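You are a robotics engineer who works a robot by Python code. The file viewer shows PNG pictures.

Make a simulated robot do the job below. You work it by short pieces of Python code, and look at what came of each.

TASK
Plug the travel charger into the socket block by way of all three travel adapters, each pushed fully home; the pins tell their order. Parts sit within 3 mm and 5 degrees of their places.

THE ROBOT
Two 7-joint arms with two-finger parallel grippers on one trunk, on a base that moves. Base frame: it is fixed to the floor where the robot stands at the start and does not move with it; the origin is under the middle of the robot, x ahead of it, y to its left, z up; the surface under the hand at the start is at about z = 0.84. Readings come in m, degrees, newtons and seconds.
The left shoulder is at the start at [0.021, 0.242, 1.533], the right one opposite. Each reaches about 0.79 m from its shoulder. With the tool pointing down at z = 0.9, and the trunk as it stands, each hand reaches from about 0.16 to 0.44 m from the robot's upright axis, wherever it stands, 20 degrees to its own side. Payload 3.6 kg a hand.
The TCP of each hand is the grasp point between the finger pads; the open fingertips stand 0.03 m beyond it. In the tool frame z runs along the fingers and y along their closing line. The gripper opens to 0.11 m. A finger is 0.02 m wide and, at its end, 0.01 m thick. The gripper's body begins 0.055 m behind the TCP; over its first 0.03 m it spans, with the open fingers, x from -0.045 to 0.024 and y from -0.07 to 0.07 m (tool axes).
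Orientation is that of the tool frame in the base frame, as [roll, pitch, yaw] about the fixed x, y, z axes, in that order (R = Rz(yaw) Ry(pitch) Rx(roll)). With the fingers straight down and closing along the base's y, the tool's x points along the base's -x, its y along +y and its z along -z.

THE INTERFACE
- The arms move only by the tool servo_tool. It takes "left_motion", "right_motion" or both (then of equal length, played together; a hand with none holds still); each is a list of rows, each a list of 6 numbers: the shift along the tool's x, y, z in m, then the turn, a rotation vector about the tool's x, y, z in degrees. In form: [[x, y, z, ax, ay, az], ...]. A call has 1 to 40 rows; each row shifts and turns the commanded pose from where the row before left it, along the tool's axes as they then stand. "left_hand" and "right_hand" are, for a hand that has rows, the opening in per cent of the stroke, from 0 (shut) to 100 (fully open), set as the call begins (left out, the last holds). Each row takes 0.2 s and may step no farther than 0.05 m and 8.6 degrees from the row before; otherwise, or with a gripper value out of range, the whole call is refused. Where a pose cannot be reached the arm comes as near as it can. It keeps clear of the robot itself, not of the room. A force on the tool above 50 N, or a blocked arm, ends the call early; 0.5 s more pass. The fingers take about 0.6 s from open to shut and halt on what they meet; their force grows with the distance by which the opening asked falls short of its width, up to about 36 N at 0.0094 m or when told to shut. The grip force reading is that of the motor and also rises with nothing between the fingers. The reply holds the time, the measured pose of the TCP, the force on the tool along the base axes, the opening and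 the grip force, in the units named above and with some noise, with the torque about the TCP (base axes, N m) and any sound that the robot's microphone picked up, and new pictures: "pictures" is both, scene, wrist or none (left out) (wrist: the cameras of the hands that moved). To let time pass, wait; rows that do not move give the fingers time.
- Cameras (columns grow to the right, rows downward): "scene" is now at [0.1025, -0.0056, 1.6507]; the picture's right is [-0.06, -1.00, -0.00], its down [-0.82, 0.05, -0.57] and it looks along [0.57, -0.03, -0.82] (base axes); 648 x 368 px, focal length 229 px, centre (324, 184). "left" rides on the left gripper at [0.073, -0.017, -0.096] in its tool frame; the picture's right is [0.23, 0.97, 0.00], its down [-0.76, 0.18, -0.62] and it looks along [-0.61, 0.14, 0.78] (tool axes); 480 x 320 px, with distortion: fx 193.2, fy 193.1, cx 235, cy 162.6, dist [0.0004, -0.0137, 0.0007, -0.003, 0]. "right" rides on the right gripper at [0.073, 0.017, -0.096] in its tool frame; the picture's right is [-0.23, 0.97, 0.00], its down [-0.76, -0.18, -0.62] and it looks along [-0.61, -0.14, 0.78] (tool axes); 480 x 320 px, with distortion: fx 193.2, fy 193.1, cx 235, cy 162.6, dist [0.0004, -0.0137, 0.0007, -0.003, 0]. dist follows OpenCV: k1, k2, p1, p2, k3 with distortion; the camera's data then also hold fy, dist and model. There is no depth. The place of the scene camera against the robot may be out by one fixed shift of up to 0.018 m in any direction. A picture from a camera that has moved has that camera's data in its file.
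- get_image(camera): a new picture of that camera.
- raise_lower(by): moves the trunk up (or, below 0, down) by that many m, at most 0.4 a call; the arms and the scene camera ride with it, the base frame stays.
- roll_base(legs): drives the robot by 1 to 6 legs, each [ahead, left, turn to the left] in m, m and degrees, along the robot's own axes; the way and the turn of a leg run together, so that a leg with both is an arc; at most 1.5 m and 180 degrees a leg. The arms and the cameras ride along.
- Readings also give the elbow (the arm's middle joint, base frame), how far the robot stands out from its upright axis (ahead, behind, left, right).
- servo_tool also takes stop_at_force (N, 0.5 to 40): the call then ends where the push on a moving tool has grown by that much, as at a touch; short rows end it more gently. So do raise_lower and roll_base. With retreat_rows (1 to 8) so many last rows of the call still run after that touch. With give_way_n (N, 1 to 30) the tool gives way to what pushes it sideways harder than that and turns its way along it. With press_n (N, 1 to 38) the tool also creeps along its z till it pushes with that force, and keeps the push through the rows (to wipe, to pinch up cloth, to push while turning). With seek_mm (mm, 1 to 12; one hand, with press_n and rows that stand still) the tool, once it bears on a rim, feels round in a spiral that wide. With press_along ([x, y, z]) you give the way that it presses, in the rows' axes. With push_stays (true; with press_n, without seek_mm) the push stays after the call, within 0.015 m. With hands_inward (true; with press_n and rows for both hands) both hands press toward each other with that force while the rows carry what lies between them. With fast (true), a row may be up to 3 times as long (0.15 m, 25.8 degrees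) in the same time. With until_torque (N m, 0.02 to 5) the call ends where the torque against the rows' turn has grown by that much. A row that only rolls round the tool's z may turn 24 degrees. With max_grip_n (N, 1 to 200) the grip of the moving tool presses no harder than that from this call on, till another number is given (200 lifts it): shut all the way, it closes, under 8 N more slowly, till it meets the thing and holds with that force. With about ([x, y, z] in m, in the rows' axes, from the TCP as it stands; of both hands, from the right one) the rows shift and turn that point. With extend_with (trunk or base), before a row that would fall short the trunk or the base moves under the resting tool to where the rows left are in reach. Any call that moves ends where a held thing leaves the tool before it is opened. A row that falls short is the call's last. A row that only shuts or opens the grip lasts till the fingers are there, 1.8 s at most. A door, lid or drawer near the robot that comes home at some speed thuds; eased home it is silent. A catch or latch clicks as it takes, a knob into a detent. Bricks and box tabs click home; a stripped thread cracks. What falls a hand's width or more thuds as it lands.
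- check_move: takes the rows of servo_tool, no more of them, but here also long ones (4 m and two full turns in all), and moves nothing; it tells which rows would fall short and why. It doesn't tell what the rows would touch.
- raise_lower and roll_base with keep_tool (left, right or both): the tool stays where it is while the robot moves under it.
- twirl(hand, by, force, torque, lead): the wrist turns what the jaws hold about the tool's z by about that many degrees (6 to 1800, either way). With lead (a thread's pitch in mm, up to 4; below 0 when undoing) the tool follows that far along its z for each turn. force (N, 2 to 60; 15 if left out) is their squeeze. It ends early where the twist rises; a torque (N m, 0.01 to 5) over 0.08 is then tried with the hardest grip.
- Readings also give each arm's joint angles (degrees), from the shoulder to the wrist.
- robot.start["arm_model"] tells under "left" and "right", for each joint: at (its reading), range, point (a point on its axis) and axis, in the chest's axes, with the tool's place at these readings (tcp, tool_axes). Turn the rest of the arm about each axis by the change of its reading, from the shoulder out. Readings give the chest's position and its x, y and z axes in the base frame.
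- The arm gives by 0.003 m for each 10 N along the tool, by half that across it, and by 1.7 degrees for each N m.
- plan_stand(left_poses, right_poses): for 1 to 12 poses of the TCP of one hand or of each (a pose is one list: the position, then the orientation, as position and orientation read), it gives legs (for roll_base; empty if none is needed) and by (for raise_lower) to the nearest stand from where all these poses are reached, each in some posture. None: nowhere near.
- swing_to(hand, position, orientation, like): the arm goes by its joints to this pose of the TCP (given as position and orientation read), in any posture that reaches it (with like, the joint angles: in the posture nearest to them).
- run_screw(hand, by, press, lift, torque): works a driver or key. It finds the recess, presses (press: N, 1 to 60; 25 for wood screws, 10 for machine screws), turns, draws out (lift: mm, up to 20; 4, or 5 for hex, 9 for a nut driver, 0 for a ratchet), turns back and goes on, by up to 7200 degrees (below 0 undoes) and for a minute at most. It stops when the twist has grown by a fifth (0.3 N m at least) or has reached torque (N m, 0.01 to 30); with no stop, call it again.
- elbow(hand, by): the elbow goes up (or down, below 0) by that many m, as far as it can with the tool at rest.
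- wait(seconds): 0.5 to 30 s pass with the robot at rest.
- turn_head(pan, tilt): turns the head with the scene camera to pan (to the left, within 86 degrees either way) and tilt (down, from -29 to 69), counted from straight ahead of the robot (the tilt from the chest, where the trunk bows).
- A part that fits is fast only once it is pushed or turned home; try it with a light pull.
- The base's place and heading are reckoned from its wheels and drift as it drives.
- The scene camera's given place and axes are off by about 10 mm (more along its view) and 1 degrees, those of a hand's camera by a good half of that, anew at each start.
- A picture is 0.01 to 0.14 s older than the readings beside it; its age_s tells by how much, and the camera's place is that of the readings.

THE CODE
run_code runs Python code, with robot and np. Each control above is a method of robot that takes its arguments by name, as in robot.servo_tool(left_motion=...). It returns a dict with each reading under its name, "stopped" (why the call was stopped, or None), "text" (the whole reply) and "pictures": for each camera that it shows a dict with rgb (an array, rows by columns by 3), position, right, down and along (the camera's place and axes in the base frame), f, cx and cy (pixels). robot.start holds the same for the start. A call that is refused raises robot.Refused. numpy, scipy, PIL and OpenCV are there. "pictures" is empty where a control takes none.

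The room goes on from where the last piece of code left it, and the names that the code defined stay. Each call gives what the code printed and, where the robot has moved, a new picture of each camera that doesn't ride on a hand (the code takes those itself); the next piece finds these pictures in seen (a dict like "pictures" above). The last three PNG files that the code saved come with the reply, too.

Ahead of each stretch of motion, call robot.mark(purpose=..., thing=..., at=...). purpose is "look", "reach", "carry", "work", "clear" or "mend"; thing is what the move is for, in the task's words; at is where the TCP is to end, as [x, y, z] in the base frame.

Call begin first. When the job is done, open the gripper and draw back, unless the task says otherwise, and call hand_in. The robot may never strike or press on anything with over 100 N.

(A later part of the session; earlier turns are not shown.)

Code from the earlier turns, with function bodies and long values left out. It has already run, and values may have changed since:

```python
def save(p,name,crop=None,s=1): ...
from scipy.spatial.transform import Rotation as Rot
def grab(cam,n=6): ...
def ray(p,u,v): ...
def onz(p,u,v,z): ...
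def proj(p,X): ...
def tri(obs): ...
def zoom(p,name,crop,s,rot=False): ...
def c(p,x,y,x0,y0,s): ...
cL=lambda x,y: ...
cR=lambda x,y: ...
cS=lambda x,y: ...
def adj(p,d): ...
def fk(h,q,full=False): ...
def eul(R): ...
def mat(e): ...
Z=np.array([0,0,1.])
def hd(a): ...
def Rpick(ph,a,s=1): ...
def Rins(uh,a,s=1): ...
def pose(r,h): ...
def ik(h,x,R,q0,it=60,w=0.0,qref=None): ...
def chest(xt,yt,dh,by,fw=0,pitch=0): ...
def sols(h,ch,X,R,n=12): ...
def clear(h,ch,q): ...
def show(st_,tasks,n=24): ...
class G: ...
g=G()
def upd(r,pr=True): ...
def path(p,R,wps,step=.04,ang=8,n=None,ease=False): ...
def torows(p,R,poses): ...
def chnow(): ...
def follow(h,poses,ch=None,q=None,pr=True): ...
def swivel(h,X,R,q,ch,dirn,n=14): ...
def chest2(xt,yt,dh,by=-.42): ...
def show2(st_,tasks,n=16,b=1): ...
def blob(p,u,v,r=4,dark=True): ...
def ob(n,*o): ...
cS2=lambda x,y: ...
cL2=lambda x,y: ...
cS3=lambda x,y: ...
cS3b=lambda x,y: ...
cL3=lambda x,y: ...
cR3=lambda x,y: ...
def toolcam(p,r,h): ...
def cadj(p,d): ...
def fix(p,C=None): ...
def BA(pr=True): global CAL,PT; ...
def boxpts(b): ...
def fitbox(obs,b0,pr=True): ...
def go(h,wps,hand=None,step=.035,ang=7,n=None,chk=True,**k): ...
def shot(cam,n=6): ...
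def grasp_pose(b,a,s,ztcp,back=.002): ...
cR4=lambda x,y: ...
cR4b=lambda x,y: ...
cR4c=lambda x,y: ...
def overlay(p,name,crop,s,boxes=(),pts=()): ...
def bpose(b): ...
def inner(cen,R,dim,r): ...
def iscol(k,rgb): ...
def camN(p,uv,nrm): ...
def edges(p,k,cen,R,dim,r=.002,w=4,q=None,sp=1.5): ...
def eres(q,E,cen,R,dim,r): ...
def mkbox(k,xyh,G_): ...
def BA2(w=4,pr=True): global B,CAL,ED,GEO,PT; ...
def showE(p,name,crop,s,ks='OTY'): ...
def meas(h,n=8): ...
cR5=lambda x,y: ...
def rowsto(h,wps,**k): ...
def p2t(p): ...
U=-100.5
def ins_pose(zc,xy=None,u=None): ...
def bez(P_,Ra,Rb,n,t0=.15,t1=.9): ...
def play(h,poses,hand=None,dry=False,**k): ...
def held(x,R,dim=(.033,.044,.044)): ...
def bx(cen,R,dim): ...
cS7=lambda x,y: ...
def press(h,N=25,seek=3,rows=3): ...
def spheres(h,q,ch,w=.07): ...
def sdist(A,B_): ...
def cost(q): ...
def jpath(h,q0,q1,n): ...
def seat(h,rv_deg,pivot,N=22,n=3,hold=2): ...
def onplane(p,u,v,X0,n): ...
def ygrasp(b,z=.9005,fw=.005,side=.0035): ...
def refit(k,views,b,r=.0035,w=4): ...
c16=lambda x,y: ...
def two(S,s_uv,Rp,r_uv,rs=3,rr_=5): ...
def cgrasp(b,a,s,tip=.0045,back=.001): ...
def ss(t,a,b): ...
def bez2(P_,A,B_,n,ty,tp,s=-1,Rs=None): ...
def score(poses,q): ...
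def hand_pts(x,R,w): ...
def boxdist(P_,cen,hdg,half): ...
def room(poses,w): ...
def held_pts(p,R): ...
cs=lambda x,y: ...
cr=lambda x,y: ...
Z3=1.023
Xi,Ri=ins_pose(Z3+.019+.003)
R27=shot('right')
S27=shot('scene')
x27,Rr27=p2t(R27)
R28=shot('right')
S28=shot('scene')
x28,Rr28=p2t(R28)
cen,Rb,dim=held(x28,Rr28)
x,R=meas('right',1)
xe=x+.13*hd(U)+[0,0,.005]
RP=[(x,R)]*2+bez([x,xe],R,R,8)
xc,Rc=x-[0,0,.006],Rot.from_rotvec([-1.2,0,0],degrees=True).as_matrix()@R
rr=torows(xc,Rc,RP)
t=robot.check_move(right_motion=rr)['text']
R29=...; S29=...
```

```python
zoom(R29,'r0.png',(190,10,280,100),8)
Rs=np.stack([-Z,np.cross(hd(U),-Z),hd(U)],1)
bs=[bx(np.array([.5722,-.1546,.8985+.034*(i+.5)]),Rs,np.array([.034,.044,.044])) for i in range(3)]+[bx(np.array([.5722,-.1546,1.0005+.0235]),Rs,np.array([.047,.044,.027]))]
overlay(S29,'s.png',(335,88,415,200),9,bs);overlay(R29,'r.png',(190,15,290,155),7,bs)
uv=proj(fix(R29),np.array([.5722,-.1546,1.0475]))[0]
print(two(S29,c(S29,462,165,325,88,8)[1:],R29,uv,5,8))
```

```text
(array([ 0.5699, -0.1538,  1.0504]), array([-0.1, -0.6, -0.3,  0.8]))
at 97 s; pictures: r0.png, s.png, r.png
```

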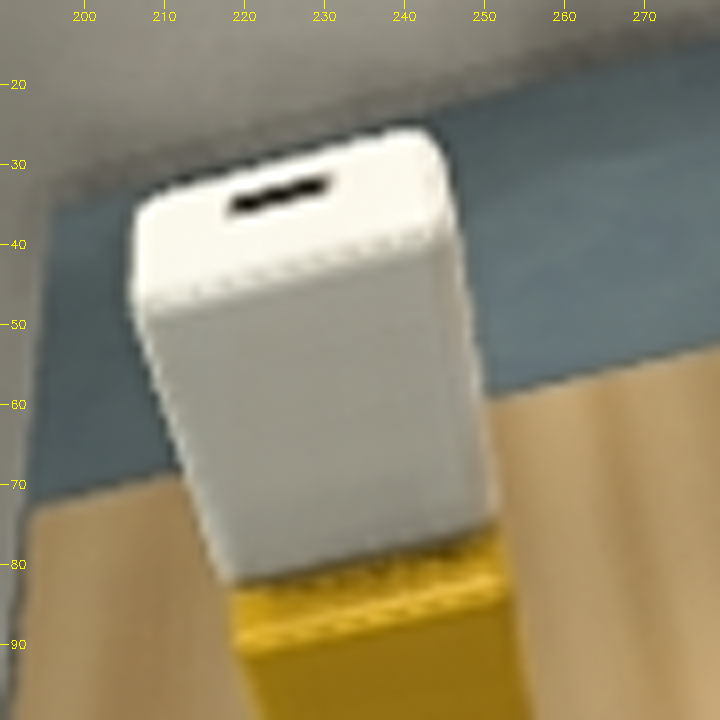

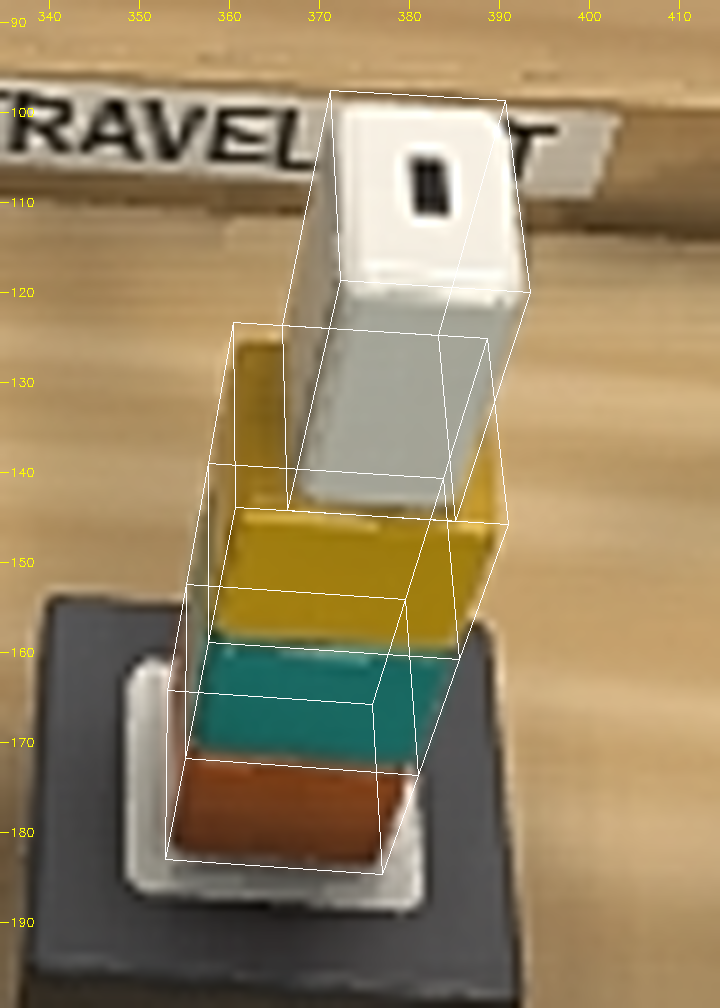

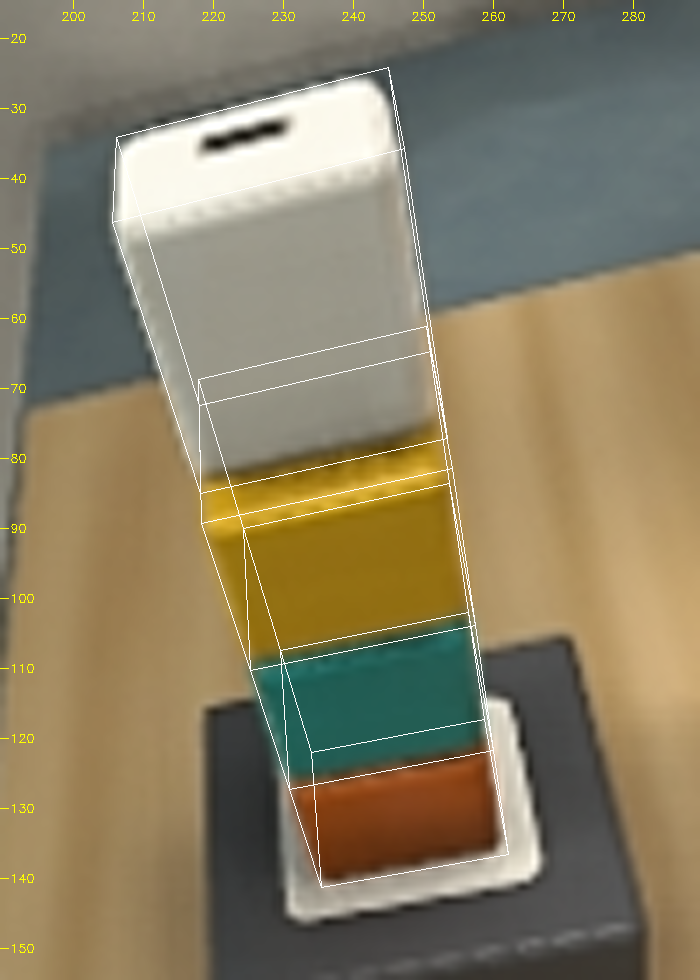

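```python
print(tri([(fix(S29),*c(S29,462,165,325,88,8)[1:]),(fix(R29),*c(R29,279,195,190,10,8)[1:])]))
print(tri([(fix(S28),*c(S28,431,214,335,85,9)[1:]),(fix(R28),*c(R28,492,281,170,85,8)[1:])]))
print(c(S29,462,165,325,88,8)[1:],c(S28,431,214,335,85,9)[1:],S29['position']-S28['position'])
print(blob(R29,*uv,8)[1:],c(R29,279,195,190,10,8)[1:])
```

```text
(array([ 0.5711, -0.1546,  1.0487]), [array([-0. , -0.1]), array([-0. ,  0.1])])
(array([ 0.5712, -0.1548,  1.0481]), [array([-0., -0.]), array([-0. ,  0.1])])
(382.3125, 108.1875) (382.44444444444446, 108.33333333333333) [ 0.0013 -0.0007 -0.0004]
(np.float64(223.07616763731872), np.float64(31.611320467435576)) (224.4375, 33.9375)
at 97 s; pictures: none, as the robot has not moved
```

Request:
hand_in()

```text
Handed in.
```

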